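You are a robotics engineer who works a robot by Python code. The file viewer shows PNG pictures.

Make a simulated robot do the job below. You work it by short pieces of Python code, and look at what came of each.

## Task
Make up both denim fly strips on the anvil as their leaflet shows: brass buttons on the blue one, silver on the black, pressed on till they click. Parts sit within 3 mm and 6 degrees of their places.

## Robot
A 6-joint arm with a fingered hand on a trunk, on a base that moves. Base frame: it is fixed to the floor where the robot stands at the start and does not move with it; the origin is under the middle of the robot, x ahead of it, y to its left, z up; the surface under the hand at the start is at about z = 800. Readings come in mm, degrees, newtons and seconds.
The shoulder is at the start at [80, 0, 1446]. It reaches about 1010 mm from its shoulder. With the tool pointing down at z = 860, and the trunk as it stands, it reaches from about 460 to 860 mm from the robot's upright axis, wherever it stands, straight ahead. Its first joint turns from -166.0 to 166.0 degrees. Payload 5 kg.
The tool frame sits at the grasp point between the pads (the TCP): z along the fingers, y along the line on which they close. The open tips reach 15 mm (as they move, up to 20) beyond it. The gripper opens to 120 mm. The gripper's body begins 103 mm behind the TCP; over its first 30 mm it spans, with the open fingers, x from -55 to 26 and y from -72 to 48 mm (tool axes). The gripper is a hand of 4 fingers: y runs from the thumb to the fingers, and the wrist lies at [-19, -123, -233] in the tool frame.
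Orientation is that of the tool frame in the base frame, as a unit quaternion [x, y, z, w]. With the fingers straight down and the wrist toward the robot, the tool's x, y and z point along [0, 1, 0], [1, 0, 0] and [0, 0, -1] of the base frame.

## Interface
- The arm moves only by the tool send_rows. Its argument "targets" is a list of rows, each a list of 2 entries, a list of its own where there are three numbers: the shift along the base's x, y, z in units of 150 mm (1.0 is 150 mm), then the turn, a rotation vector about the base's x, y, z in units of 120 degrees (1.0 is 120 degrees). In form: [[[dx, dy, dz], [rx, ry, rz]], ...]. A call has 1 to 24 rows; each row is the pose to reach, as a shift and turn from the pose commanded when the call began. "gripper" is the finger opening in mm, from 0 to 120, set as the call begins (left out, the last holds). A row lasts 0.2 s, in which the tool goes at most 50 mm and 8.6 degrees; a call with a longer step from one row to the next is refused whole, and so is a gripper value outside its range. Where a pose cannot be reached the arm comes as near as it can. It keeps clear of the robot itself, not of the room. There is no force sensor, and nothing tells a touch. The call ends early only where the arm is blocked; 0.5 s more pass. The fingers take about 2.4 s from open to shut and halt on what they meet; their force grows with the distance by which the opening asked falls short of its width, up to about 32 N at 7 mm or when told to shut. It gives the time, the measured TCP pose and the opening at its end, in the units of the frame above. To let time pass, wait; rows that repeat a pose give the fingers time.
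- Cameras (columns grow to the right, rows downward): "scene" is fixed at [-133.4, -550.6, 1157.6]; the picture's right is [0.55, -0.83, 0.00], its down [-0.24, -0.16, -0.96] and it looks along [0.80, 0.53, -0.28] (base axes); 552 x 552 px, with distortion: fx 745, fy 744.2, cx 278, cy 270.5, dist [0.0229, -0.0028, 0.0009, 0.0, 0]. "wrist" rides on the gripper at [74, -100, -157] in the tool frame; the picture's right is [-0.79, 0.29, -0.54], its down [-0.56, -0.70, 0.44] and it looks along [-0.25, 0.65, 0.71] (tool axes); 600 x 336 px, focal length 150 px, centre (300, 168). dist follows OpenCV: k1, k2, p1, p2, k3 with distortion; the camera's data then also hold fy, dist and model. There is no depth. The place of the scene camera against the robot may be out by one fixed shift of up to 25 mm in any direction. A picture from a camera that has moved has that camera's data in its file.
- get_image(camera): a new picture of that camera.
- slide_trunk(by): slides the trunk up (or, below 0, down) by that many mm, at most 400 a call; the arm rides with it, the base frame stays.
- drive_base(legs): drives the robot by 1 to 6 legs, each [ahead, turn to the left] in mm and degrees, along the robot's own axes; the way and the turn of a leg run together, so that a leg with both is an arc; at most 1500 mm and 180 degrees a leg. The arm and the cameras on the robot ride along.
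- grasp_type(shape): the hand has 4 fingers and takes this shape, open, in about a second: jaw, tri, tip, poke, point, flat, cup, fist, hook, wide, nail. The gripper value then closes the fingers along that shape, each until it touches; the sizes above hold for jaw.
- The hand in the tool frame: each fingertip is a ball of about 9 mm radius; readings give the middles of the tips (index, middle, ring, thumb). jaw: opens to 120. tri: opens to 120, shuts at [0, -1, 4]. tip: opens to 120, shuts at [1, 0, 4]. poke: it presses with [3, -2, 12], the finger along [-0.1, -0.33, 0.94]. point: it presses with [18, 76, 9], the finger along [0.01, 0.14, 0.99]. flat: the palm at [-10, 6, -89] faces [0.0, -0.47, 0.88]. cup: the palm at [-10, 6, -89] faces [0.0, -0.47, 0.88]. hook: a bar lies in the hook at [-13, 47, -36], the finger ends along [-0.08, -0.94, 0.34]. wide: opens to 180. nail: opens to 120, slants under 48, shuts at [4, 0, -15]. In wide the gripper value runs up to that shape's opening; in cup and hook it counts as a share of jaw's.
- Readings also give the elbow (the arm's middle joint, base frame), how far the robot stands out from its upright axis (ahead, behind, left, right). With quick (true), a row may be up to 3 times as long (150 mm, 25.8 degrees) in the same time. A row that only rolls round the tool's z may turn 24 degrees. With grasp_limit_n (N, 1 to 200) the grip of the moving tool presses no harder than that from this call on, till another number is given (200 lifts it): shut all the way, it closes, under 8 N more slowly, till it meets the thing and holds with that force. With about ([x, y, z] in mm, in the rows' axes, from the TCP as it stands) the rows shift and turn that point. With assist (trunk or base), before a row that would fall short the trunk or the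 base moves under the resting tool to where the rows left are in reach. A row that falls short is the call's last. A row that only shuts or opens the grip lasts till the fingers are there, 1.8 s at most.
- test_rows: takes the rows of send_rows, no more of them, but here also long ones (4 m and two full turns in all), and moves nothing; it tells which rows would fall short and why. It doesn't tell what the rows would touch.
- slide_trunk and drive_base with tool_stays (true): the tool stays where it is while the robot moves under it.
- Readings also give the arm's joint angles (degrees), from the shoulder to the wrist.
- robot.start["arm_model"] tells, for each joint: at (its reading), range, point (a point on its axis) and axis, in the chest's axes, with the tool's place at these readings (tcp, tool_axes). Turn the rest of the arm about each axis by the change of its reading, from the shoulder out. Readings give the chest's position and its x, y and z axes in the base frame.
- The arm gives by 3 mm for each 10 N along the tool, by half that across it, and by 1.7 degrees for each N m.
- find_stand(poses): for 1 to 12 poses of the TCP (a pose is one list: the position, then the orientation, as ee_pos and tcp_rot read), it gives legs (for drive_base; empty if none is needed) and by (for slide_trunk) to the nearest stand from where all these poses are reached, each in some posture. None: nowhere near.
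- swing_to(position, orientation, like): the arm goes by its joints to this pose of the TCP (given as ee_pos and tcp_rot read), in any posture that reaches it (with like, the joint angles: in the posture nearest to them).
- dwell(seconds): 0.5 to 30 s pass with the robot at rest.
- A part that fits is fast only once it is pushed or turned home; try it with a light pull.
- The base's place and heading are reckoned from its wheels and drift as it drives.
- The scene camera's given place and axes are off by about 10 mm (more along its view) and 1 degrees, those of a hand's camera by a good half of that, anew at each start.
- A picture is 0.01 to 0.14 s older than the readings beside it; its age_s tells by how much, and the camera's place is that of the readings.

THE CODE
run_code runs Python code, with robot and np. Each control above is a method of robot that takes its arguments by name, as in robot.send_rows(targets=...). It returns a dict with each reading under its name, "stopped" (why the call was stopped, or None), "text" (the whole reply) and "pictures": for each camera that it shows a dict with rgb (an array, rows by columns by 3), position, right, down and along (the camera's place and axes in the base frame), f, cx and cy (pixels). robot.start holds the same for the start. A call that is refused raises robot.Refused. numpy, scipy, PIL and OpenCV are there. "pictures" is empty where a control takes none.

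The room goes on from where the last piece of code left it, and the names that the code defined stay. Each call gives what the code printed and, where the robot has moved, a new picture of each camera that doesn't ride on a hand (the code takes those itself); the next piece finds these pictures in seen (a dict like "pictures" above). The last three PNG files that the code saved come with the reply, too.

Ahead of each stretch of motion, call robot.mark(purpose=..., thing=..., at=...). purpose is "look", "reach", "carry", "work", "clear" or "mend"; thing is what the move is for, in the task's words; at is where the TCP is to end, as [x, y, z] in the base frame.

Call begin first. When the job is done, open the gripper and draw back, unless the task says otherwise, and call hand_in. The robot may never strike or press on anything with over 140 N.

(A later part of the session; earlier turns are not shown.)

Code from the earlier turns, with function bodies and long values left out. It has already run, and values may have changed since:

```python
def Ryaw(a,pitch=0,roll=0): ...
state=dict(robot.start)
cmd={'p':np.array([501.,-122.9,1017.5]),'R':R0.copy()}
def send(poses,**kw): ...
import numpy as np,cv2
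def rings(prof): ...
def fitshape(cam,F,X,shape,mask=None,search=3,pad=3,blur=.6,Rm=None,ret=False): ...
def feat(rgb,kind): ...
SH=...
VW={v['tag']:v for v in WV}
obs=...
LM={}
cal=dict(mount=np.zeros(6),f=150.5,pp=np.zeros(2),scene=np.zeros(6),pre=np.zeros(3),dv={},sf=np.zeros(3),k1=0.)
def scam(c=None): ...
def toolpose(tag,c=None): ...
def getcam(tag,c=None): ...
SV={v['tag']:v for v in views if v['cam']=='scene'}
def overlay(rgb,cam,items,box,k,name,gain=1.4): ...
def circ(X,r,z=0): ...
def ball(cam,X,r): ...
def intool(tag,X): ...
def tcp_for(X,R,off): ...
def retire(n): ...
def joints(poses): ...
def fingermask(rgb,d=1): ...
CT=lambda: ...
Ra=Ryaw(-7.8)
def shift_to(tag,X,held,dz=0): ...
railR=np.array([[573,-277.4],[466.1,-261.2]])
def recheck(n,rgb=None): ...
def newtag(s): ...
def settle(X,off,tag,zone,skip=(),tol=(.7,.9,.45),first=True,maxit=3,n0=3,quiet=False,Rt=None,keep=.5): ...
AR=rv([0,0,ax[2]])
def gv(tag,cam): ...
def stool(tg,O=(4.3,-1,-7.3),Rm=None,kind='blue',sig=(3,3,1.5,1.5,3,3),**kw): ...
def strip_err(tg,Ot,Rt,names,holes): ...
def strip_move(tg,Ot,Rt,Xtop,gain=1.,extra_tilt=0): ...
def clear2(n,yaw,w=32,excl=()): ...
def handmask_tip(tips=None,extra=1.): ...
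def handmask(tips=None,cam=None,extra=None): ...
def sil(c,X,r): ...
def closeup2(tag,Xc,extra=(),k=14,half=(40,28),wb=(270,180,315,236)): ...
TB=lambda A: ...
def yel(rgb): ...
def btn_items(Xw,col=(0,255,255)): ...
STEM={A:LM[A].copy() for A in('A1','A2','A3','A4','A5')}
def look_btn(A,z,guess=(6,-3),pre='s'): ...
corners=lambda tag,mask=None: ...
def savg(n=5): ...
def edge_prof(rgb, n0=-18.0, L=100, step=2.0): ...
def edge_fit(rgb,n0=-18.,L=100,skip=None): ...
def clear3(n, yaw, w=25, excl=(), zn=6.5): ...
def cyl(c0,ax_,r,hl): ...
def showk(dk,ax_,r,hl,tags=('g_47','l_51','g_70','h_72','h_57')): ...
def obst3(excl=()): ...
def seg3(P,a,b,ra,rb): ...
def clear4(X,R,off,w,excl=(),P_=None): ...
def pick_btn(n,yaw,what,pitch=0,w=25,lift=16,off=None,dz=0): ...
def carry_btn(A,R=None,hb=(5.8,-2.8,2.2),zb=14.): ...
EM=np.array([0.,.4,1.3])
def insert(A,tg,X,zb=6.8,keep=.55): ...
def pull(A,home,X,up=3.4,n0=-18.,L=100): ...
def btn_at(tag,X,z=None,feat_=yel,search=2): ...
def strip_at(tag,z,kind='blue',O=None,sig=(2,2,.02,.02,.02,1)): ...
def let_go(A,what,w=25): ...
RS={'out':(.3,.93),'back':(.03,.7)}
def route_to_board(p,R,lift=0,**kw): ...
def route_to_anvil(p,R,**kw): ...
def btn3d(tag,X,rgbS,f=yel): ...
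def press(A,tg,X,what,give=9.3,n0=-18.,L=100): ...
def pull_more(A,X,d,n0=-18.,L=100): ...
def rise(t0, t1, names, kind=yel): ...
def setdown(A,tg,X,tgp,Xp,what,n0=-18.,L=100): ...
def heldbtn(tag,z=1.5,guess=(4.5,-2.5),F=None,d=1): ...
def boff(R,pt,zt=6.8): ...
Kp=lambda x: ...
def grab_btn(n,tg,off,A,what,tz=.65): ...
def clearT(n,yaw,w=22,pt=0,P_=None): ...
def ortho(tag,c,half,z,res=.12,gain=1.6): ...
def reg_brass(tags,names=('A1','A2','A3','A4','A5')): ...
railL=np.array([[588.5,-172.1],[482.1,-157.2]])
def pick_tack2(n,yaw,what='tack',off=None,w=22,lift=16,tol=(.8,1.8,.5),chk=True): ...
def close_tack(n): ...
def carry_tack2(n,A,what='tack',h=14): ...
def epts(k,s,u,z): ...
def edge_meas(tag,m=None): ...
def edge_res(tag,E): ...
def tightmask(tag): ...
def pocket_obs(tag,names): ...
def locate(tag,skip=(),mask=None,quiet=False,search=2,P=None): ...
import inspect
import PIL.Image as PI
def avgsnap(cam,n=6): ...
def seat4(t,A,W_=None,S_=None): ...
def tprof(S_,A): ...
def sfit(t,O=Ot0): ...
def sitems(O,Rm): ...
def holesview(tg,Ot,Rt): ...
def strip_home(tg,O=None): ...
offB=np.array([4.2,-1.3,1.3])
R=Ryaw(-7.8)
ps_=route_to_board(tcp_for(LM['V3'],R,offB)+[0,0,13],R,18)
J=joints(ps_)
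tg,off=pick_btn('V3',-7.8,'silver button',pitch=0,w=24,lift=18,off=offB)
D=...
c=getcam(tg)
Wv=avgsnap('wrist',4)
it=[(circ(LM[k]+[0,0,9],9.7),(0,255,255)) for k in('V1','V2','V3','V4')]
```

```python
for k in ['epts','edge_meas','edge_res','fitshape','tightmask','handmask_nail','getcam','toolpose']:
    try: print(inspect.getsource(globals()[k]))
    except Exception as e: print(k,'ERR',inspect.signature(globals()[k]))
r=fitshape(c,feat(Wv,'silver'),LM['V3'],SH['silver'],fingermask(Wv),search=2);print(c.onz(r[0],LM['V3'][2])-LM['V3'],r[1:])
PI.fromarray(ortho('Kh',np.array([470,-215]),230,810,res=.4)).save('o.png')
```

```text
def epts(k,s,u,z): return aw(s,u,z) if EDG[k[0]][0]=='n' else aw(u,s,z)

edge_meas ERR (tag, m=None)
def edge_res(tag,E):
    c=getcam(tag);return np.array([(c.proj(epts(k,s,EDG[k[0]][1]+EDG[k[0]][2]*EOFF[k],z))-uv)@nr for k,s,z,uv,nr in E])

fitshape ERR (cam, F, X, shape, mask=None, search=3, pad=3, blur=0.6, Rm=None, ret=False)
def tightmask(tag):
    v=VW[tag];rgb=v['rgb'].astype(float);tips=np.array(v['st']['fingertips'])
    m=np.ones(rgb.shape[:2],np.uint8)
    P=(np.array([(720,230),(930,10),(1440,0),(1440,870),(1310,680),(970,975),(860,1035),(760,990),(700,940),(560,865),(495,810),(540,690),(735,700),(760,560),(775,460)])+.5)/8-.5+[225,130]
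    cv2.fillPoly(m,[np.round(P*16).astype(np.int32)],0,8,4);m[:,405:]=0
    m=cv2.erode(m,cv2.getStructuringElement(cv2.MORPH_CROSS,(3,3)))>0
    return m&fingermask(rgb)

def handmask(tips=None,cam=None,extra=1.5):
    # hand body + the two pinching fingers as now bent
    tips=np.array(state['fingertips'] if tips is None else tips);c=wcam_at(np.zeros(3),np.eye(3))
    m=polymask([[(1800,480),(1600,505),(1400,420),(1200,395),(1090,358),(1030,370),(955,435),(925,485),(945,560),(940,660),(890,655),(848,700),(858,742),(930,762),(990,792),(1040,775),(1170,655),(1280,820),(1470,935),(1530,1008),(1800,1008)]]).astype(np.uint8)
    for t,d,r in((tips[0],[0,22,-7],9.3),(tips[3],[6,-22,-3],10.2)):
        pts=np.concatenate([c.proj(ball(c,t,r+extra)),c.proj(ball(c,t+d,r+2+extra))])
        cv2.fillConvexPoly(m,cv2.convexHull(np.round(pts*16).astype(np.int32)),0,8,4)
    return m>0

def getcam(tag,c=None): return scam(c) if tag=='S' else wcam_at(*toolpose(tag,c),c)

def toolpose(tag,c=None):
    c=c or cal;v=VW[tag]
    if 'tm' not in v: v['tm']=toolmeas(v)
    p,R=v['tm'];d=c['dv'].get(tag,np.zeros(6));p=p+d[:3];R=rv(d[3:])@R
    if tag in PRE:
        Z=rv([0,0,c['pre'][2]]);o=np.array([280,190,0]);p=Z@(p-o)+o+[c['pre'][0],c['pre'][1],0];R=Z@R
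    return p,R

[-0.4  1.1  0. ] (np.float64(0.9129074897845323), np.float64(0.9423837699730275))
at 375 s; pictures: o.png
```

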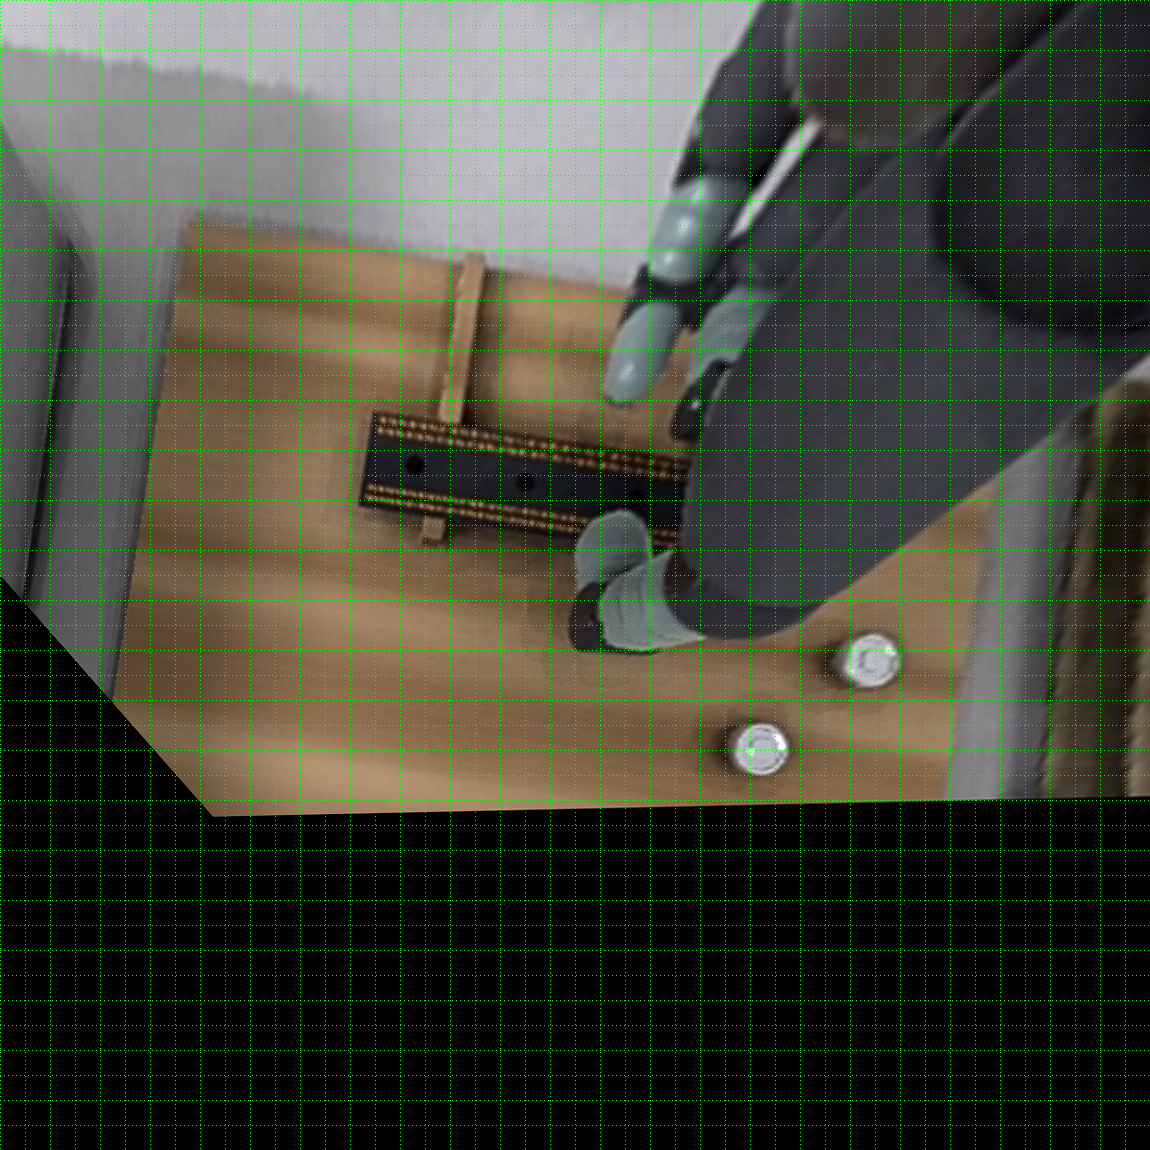

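```python
LM['V3']=LM['V3']+[-.3,.9,0]
off=np.array([4.2,-1.3,.9])
tg=settle(LM['V3'],off,tg,'board',tol=(1.3,2.2,.8),skip=['V3'])
print(intool(tg,LM['V3']),state['ee_pos'])
c=getcam(tg);r=fitshape(c,feat(VW[tg]['rgb'],'silver'),LM['V3'],SH['silver'],fingermask(VW[tg]['rgb']),search=2);print(c.onz(r[0],LM['V3'][2])-LM['V3'],r[1:])
closeup2(tg,LM['V3'],[(circ(LM['V3']+[0,0,9],10),(0,255,255))],wb=(265,170,320,0))
```

```text
s_170 n 2 rms 0.08 p [ 512.58 -357.11  811.36] err [-0.06 -0.9  -0.13] w 23.8 tips [4.4, 20.5, -13.7] [2.9, -21.4, -17.1]
   off by [0.35, -0.43, 0.36]
[ 4.5 -1.7  1.3] [511.6, -356.2, 811.9]
[-0.4  0.1  0. ] (np.float64(0.8971713750592009), np.float64(0.8638535875818543))
at 376 s; pictures: scene, c_s_170.png
```

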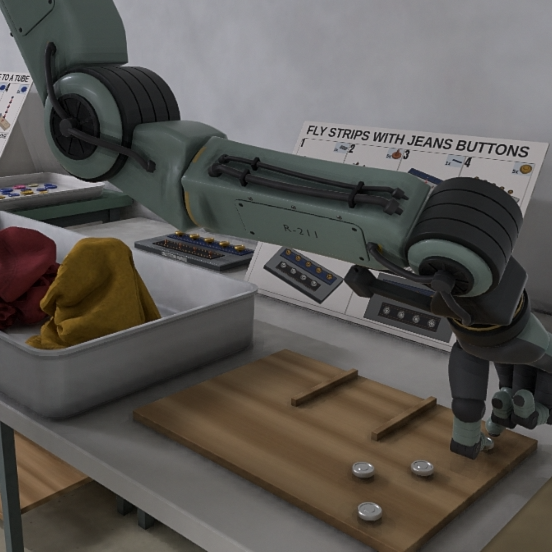

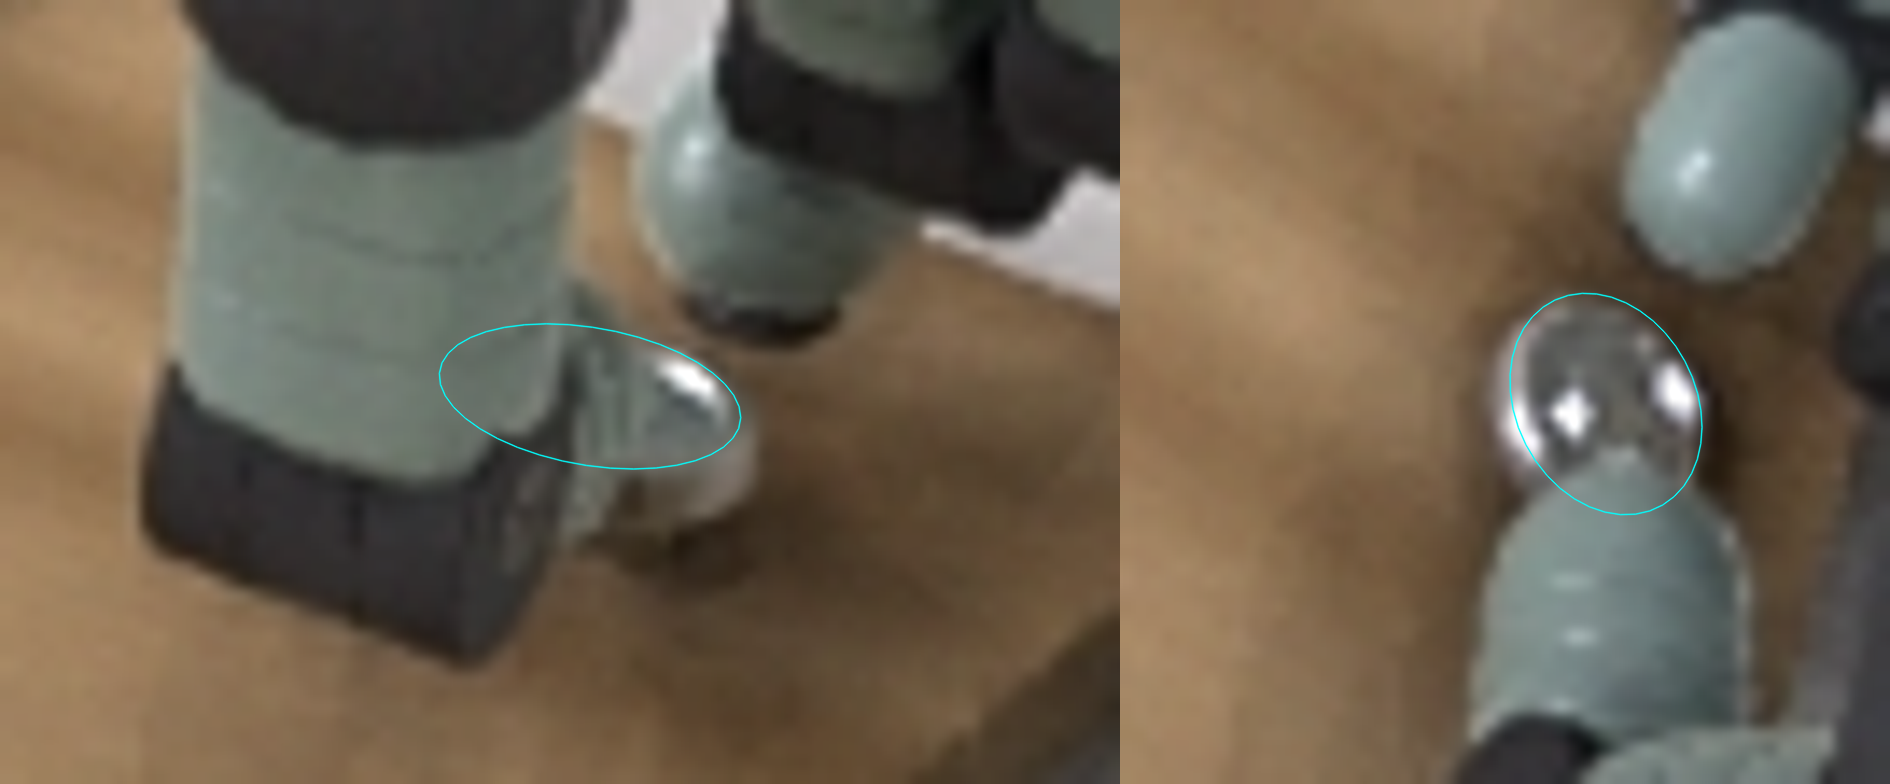

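```python
def grab_btn2(n,A,what,dz=0.):
    send([(cmd['p']+[0,0,dz],cmd['R'])]*2,gripper=0,grasp_limit_n=4)
    tg=newtag('g');locate(tg,skip=[n]);hb=intool(tg,LM[n]);print('button in tool',hb.round(2).tolist(),state['ee_pos'])
    closeup2(tg,LM[n],[(circ(LM[n]+[0,0,9],10),(0,255,255))],wb=(275,170,320,0))
    assert 8<state['width']<16.5
    robot.mark(purpose='carry',thing=what,at=tcp_for(STEM[A]+[0,0,2],Ra,hb).tolist())
    c=cmd['p'].copy();send([(c+[0,0,z],cmd['R']) for z in(5,13,21)]);retire(n)
    tg=newtag('l');locate(tg);p,R=toolpose(tg);Xh=p+R@hb
    closeup2(tg,Xh,[(circ(Xh+[0,0,9],10),(0,255,255))],wb=(275,170,320,0))
    return hb,tg
HB,tg=grab_btn2('V3','A6','silver button',dz=-.6)
```

```text
g_171 n 2 rms 0.06 p [ 512.66 -357.25  810.79] err [ 0.02 -1.04 -0.1 ] w 11.6 tips [4.4, 13.8, -13.9] [4.0, -19.2, -16.6]
button in tool [4.67, -1.82, 0.69] [511.9, -356.2, 811.9]
l_172 n 2 rms 0.09 p [ 512.28 -356.32  831.55] err [-0.36 -0.11 -0.34] w 10.8 tips [4.4, 13.8, -13.9] [3.3, -19.5, -16.8]
at 378 s; pictures: scene, c_g_171.png, c_l_172.png
```

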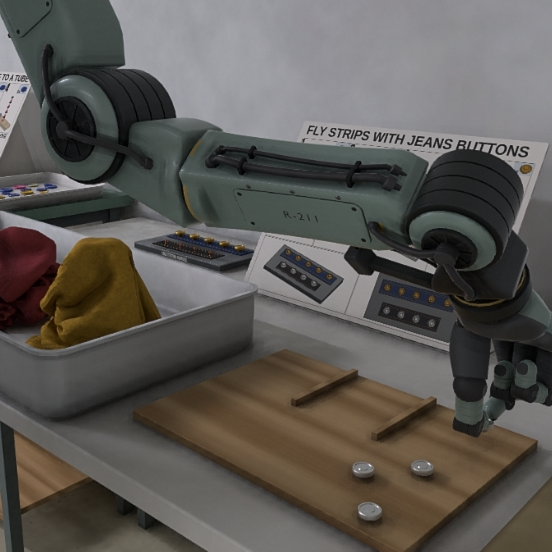

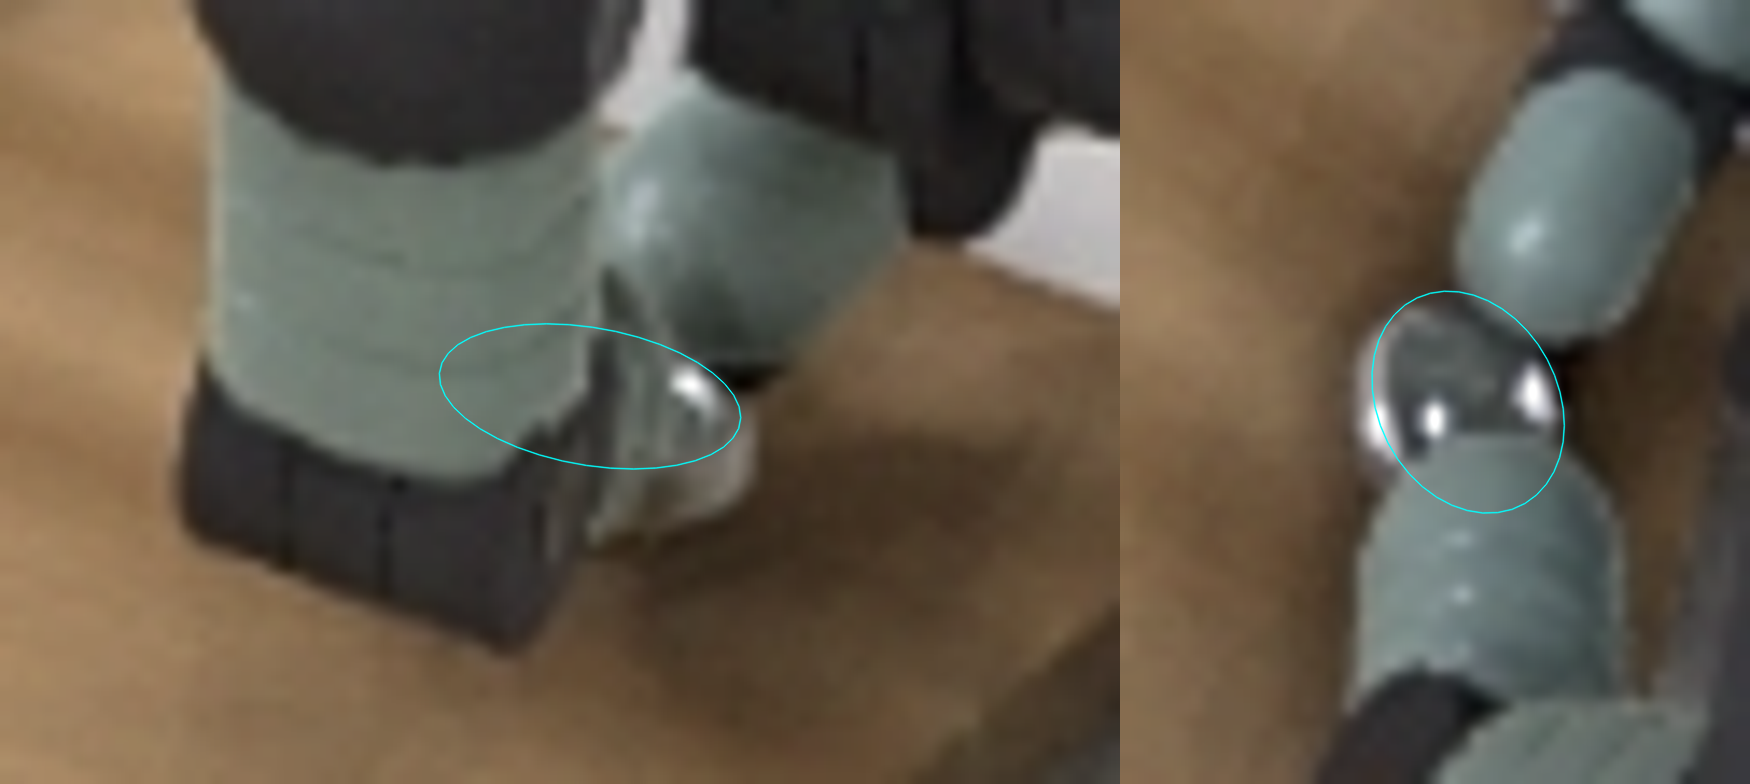

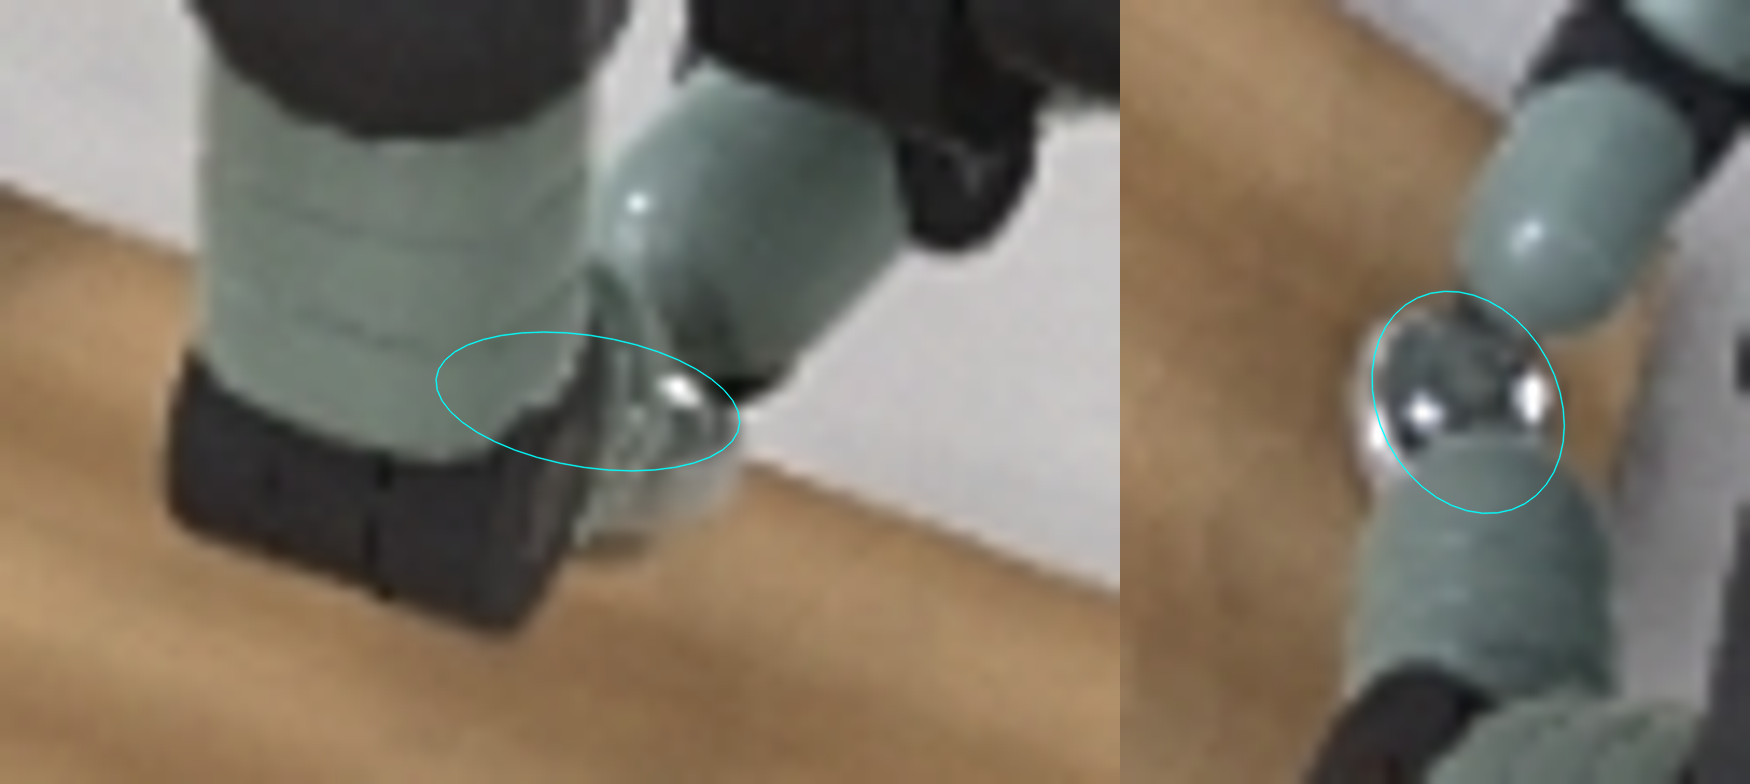

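```python
def silv(rgb):
    g=rgb.astype(float);return np.clip((g[...,2]-g[...,0])/(g.sum(2)+40)*300,-35,-3)
def nailmask(tag,extra=.6):
    tips=np.array(VW[tag]['st']['fingertips']);c=CT();m=np.ones((336,600),np.uint8)
    for t,d,r in((tips[0],[0,18,-4],8.6),(tips[3],[-3,-22,-3],10.3)):
        pts=np.concatenate([c.proj(ball(c,t,r+extra)),c.proj(ball(c,t+d,r+extra))]);cv2.fillConvexPoly(m,cv2.convexHull(np.round(pts*16).astype(np.int32)),0,8,4)
    return m>0
def heldsil(tag,z,F,guess=(4.5,-2.3),shape='btn',search=2):
    r=fitshape(CT(),F,np.array([*guess,z]),SH[shape],nailmask(tag,1.2),search=search,Rm=VW[tag]['cmd'][1].T,blur=.8);return CT().onz(r[0],z),round(float(r[1]),2),round(float(r[2]),2)
for t in('s_170','g_171','l_172'): print(t,heldsil(t,1.4,silv(VW[t]['rgb'])),heldsil(t,1.4,silv(VW[t]['rgb']),shape='silver'),VW[t]['st']['fingertips'][0],VW[t]['st']['fingertips'][3])
for t in('h_86','s_87','h_97','s_98','h_112','s_113','h_122','s_123'): print(t,heldbtn(t,1.4),heldsil(t,1.4,yel(VW[t]['rgb'])),VW[t]['st']['fingertips'][0],VW[t]['st']['fingertips'][3])
ims=[]
for t in('l_172','l_96','l_111','h_112'):
    X=np.array([4.5,-2.3,1.4]);it=[(X+rings([(r_,0)])+[0,0,-z],(0,255,255)) for z,r_ in((9.7,9.9),(5.2,9.9))]
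    rgb=VW[t]['rgb']*(.5+.5*nailmask(t,1.2)[...,None])
    ims.append(overlay(rgb,CT(),it,(284,184,310,212),17,None,1.8))
PI.fromarray(np.hstack(ims)).save('b.png')
```

```text
s_170 (array([ 4.5, -2.5,  1.4]), 0.99, 0.64) (array([ 5.2, -2.1,  1.4]), 0.98, 0.66) [4.4, 20.5, -13.7] [2.9, -21.4, -17.1]
g_171 (array([ 4.4, -1.6,  1.4]), 0.99, 0.48) (array([ 5.3, -1.9,  1.4]), 0.98, 0.51) [4.4, 13.8, -13.9] [4.0, -19.2, -16.6]
l_172 (array([ 4.3, -2.1,  1.4]), 0.99, 0.49) (array([ 4.9, -2. ,  1.4]), 0.99, 0.53) [4.4, 13.8, -13.9] [3.3, -19.5, -16.8]
h_86 (array([ 4.7, -3.9,  1.4]), 0.9, 0.63) (array([ 4. , -4. ,  1.4]), 0.96, 0.42) [5.9, 13.6, -14.3] [3.1, -18.7, -17.1]
s_87 (array([ 4.1, -2.9,  1.4]), 0.9, 0.65) (array([ 3.7, -3.3,  1.4]), 0.97, 0.43) [5.9, 13.6, -14.3] [3.1, -18.7, -17.1]
h_97 (array([ 4.6, -2.7,  1.4]), 0.89, 0.67) (array([ 4.2, -2.5,  1.4]), 0.96, 0.5) [4.8, 13.6, -14.2] [2.6, -19.1, -15.6]
s_98 (array([ 4.2, -2.3,  1.4]), 0.91, 0.66) (array([ 3.9, -2.5,  1.4]), 0.98, 0.49) [4.8, 13.6, -14.2] [2.6, -19.1, -15.6]
h_112 (array([ 4.9, -3.6,  1.4]), 0.91, 0.63) (array([ 4.6, -3.9,  1.4]), 0.96, 0.4) [5.0, 13.9, -14.3] [3.0, -17.5, -15.4]
s_113 (array([ 4.4, -2.8,  1.4]), 0.92, 0.66) (array([ 4.1, -3. ,  1.4]), 0.98, 0.41) [5.0, 13.9, -14.3] [3.0, -17.5, -15.4]
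h_122 (array([ 5.1, -2.7,  1.4]), 0.89, 0.65) (array([ 4.5, -2.9,  1.4]), 0.95, 0.46) [5.0, 14.1, -15.7] [3.1, -18.3, -15.9]
s_123 (array([ 4.6, -1.9,  1.4]), 0.93, 0.66) (array([ 4.2, -2.2,  1.4]), 0.97, 0.47) [5.0, 14.1, -15.7] [3.1, -18.3, -15.9]
at 378 s; pictures: b.png
```

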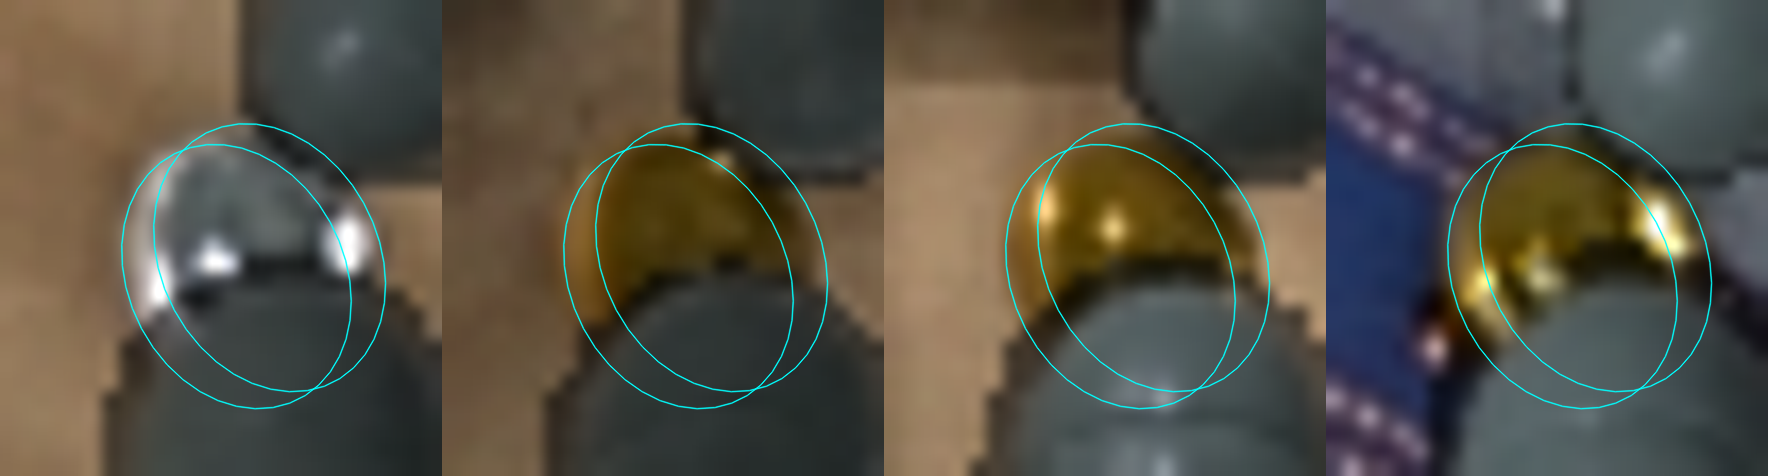

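```python
heldbtn_y=heldbtn
HELD=np.array([4.4,-2.2,1.4])
def brt(rgb): return np.clip(rgb.astype(float)[...,1],0,75)
def heldbtn(tag,z=1.5,guess=None,F=None,d=1):
    X,q,v=heldsil(tag,z,brt(VW[tag]['rgb']),guess=HELD[:2]);print('  bright fit',X.round(2).tolist(),q,v)
    return np.array([HELD[0],HELD[1],z]),q,v
print(EM)
tg,X=carry_btn('A6',hb=HELD)
```

```text
[0.  0.4 1.3]
h_173 n 1 rms 0.08 p [914.74 411.15 830.42] err [0.34 0.51 1.14] w 10.7 tips [4.4, 13.8, -13.9] [3.2, -18.4, -17.0]
  bright fit [4.77, -3.07, 1.4] 0.75 0.45
held [4.4, -2.2, 1.4] 0.75 0.45 vs stem [0.62, 0.19, 14.24]
at 383 s; pictures: scene, c_h_173.png
```

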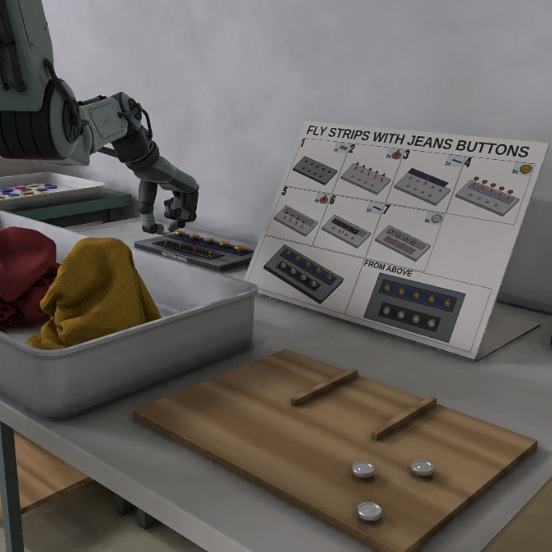

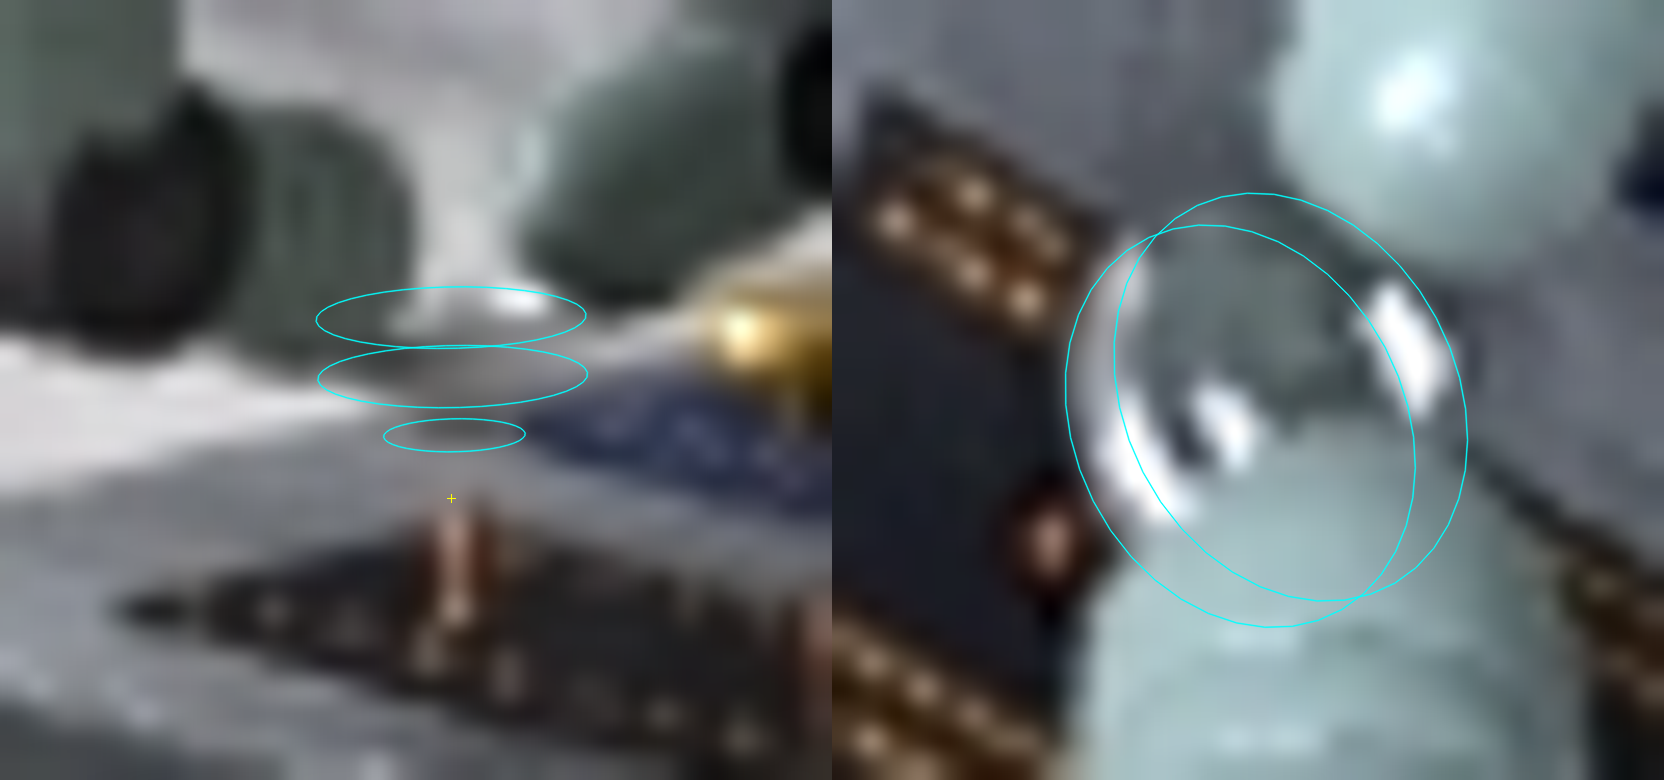

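```python
E0=edge_fit(SV[tg]['rgb'],-74,80);print('edge before',E0)
tg,X=insert('A6',tg,X)
```

```text
edge before [ 0.2 -0.3 -0.8]
step [-0.49, -0.06, -7.51]
s_174 n 1 rms 0.06 p [914.21 411.87 824.95] err [0.3  1.28 3.18] w 11.1 tips [4.4, 13.8, -13.9] [3.2, -18.4, -17.0]
  bright fit [4.34, -2.82, 1.4] 0.87 0.43
held [4.4, -2.2, 1.4] 0.87 0.43 vs stem [0.0, 0.83, 8.76]
at 384 s; pictures: scene, c_s_174.png
```

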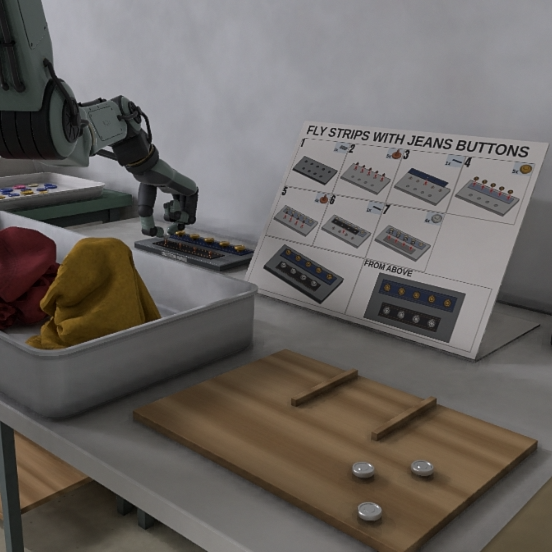

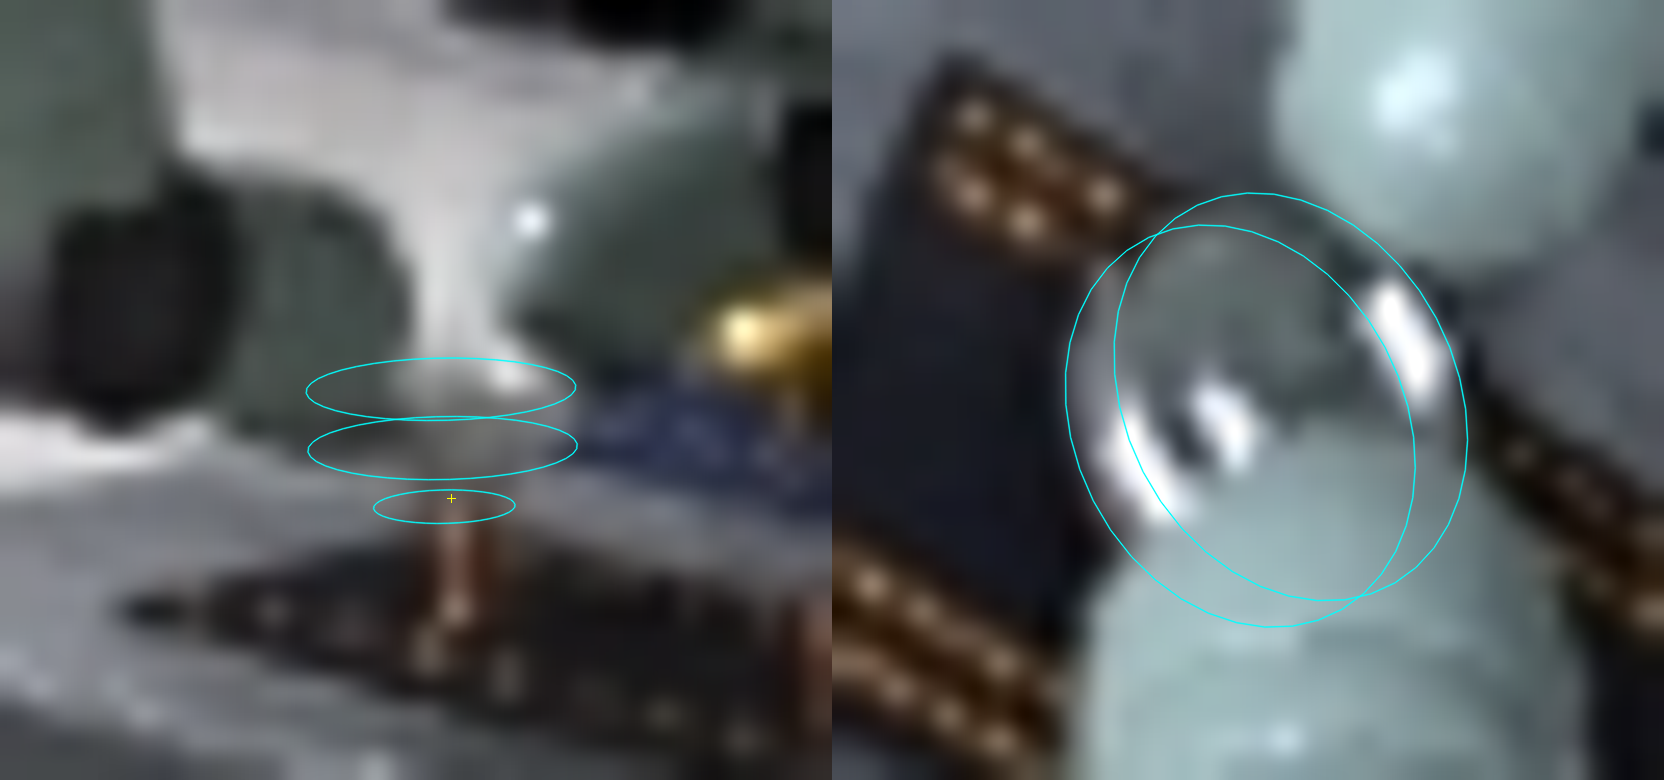

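```python
STEM['A6']=LM['A6']+AR@[.3,-.4,0]
d=shift_to(tg,STEM['A6']+[0,0,6.8],X);print(d);c=cmd['p'].copy();dl=d*[1,1,0]*.9
robot.mark(purpose='mend',thing='silver button',at=(c+dl).tolist())
send([(c+dl*.4+[0,0,3.2],cmd['R']),(c+dl+[0,0,3.2],cmd['R']),(c+dl+[0,0,1.5],cmd['R']),(c+dl+[0,0,-.2],cmd['R'])])
tg,X=look_btn('A6',X[2],guess=X[:2])
```

```text
[ 0.1 -1.3 -2. ]
s_175 n 1 rms 0.07 p [914.17 409.33 824.27] err [ 0.15 -0.12  2.7 ] w 11.3 tips [5.1, 13.3, -14.4] [3.3, -19.4, -16.6]
  bright fit [4.78, -3.07, 1.4] 0.84 0.49
held [4.4, -2.2, 1.4] 0.84 0.49 vs stem [0.01, -1.29, 8.09]
at 385 s; pictures: scene, c_s_175.png
```

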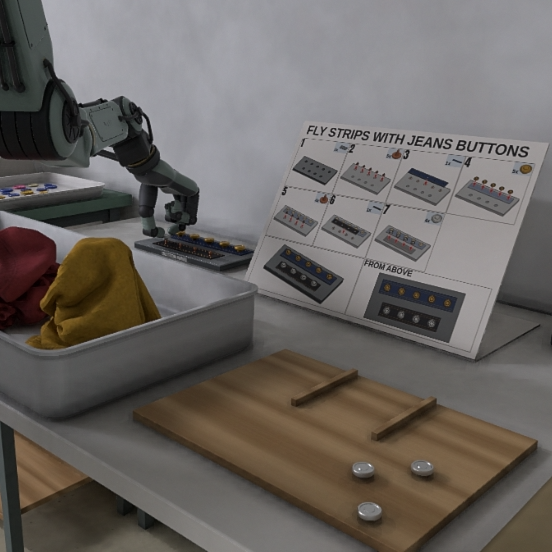

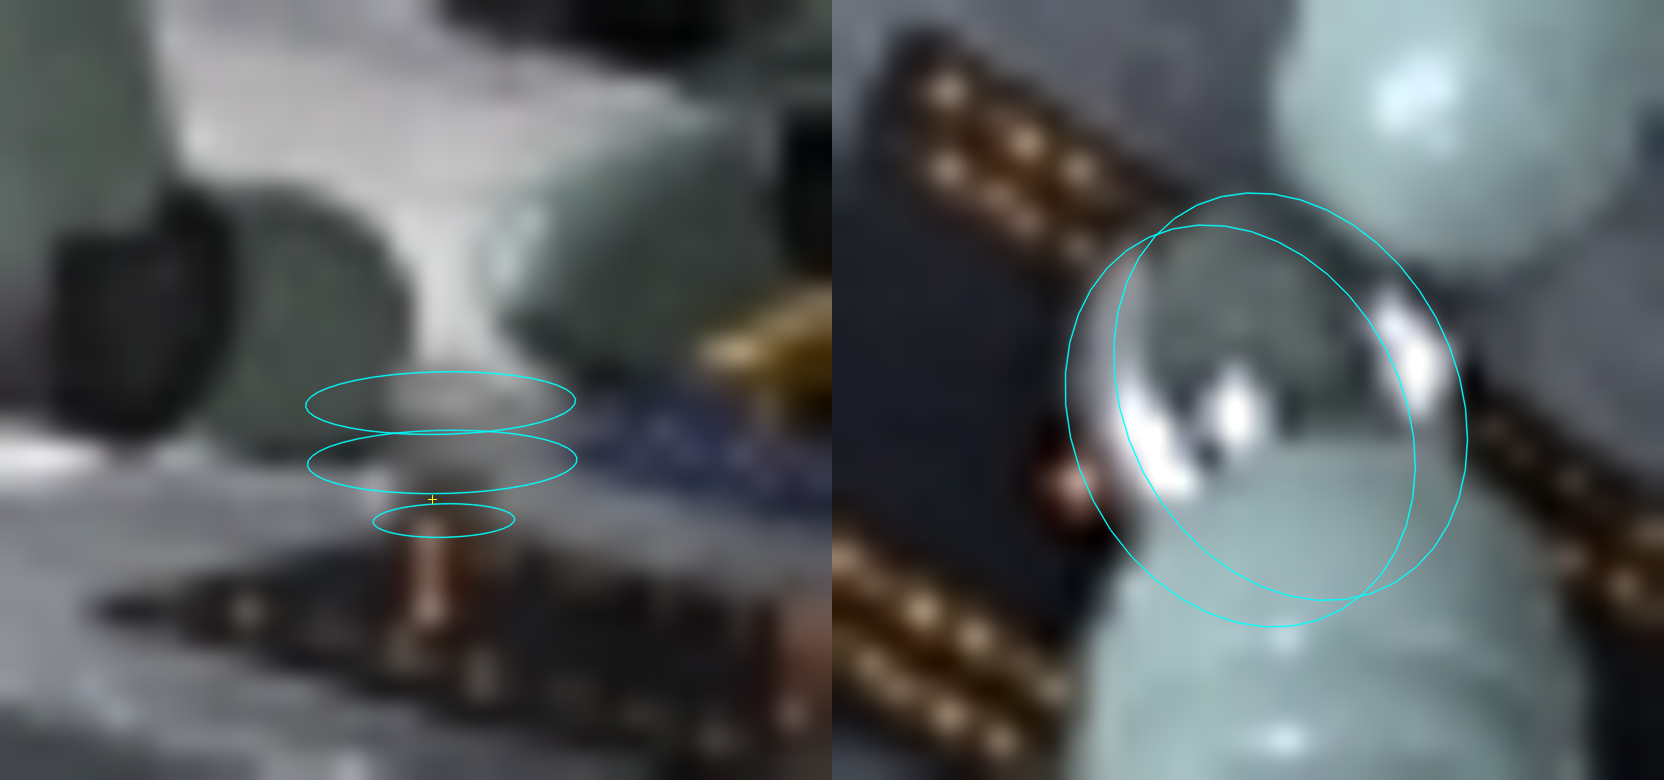

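```python
for t in('s_73','s_74','s_75','s_87','s_98','s_113','s_123','s_174','s_175'): print(t,VW[t]['err'].round(2),toolpose(t)[0].round(1),VW[t]['st']['ee_pos'])
def stem_items(X):
    return [(circ(X+[0,0,2.2],3.5),(0,255,0)),(circ(X+[0,0,8],1.5),(255,255,0)),(X+[0,0,9.5],(255,255,0))]
ims=[]
for t,A in(('o_168','A6'),('o_168','A7'),('o_168','A8'),('h_173','A6'),('h_173','A7'),('s_167','A6'),('h_156','A6'),('h_156','A7'),('h_156','A8'),('h_146','A6'),('h_97','A3'),('h_112','A4')):
    c=getcam(t);u,v=c.proj(LM[A]+[0,0,4]).astype(int)
    ims.append(overlay(VW[t]['rgb'],c,stem_items(LM[A]),(u-7,v-7,u+8,v+8),28,None,2.3))
PI.fromarray(np.vstack([np.hstack(ims[i:i+4]) for i in(0,4,8)])).save('b.png')
```

```text
s_73 [0.7 0.2 2. ] [974.6 423.5 829.5] [974.8, 422.9, 828.9]
s_74 [-0.6  0.8  1.2] [972.3 423.4 824.2] [972.4, 423.3, 823.4]
s_75 [-0.1  0.2  3.3] [973.3 422.7 820.2] [973.4, 421.3, 819.9]
s_87 [-0.4  0.5  1.1] [967.6 382.6 823.3] [967.6, 382.8, 822.4]
s_98 [-0.1  0.4  0.9] [960.8 340.2 822. ] [961.5, 340.2, 821.4]
s_113 [-0.6  1.   0.7] [956.  300.  823.5] [955.5, 300.3, 822.8]
s_123 [-0.1 -1.1  0.6] [950.3 256.7 822.3] [950.2, 257.6, 820.2]
s_174 [0.3 1.3 3.2] [914.2 411.9 825. ] [913.8, 411.4, 824.3]
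s_175 [ 0.1 -0.1  2.7] [914.2 409.3 824.3] [914.6, 408.7, 824.8]
at 385 s; pictures: b.png
```

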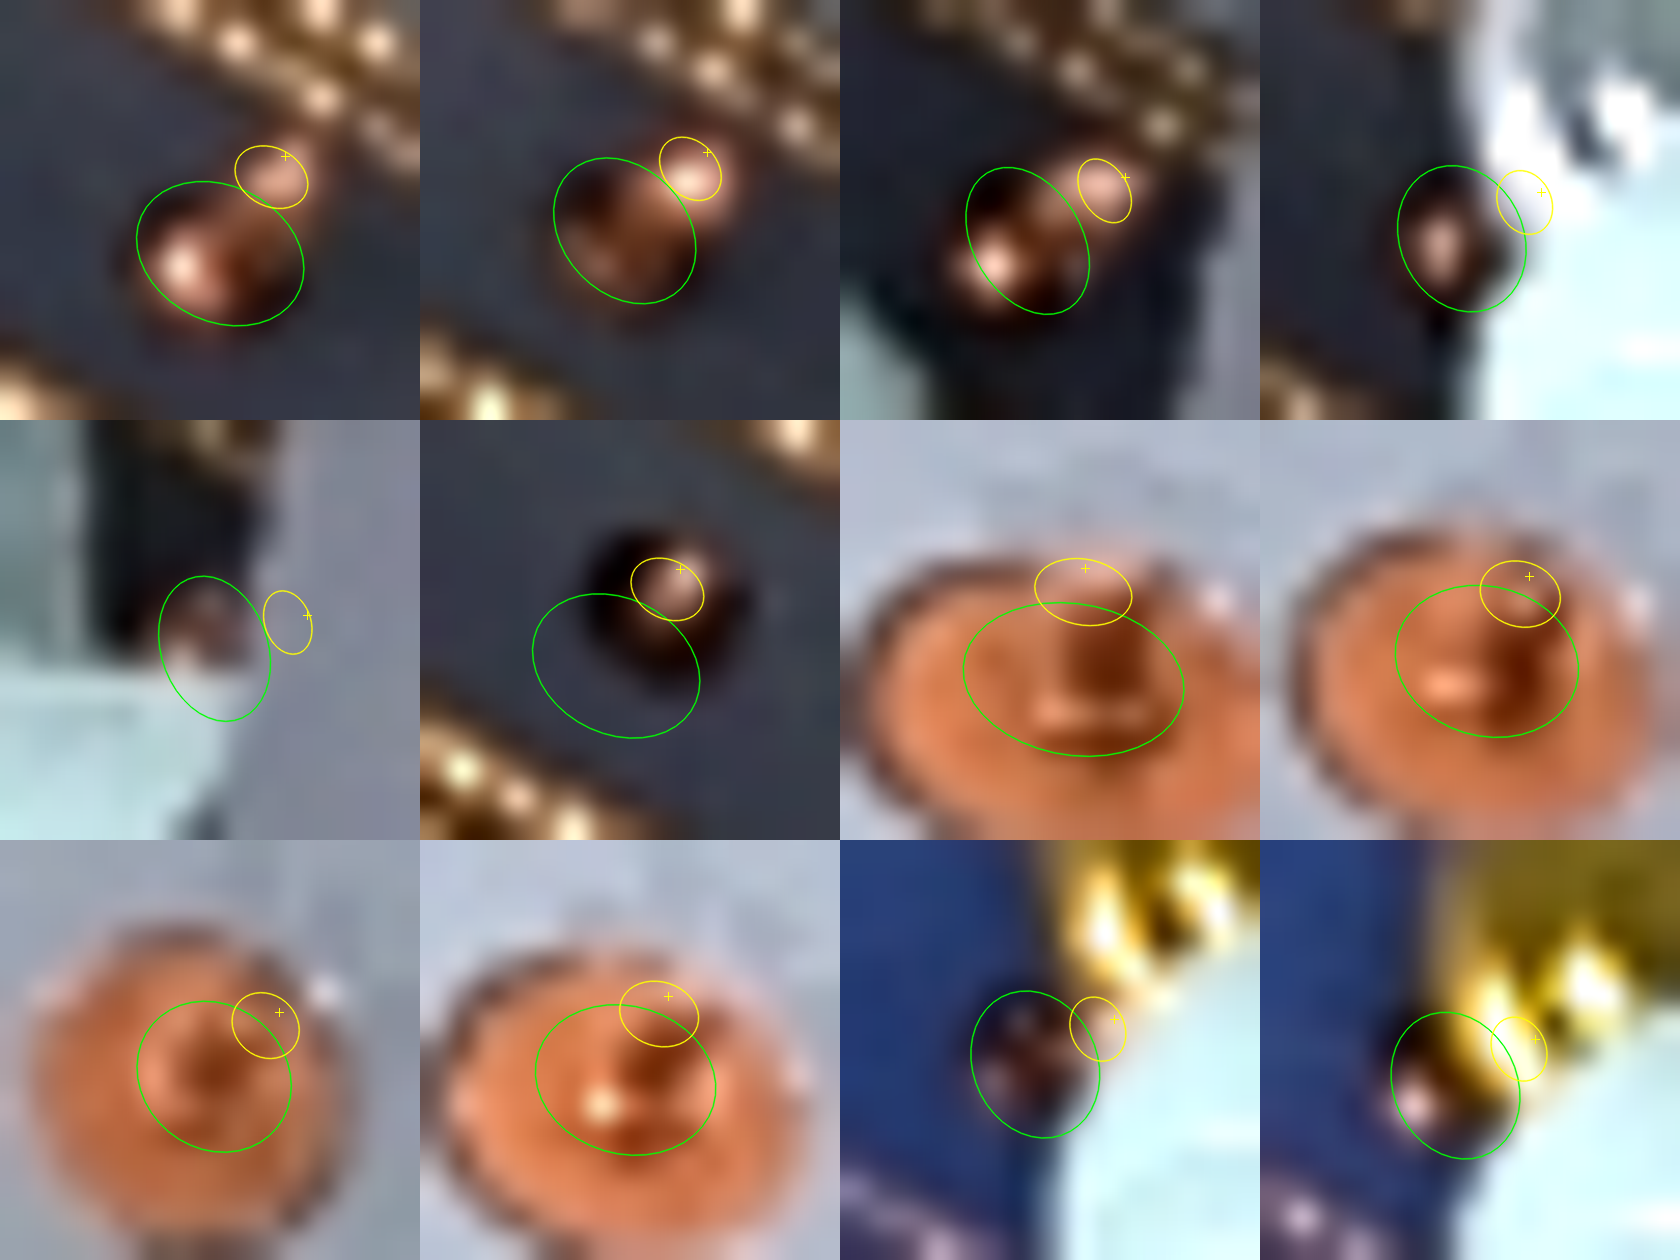

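```python
Wv=avgsnap('wrist',5);S_=savg(8);ims=[];ims2=[]
for t,W_,Si in(('h_173',VW['h_173']['rgb'],SV['h_173']['rgb']),('s_174',VW['s_174']['rgb'],SV['s_174']['rgb']),('s_175',Wv,S_)):
    it=[(HELD+rings([(r_,0)])+[0,0,-z],(0,255,255)) for z,r_ in((9.7,9.9),(5.2,9.9))]
    ims.append(overlay(W_,CT(),it,(286,187,310,211),24,None,1.2))
    u,v=scam().proj(LM['A6']+[0,0,12]).astype(int)
    ims2.append(overlay(Si,scam(),[],(u-11,v-12,u+13,v+12),24,None,1.6))
PI.fromarray(np.vstack([np.hstack(ims),np.hstack(ims2)])).save('b.png')
```

```text
at 385 s; pictures: b.png
```

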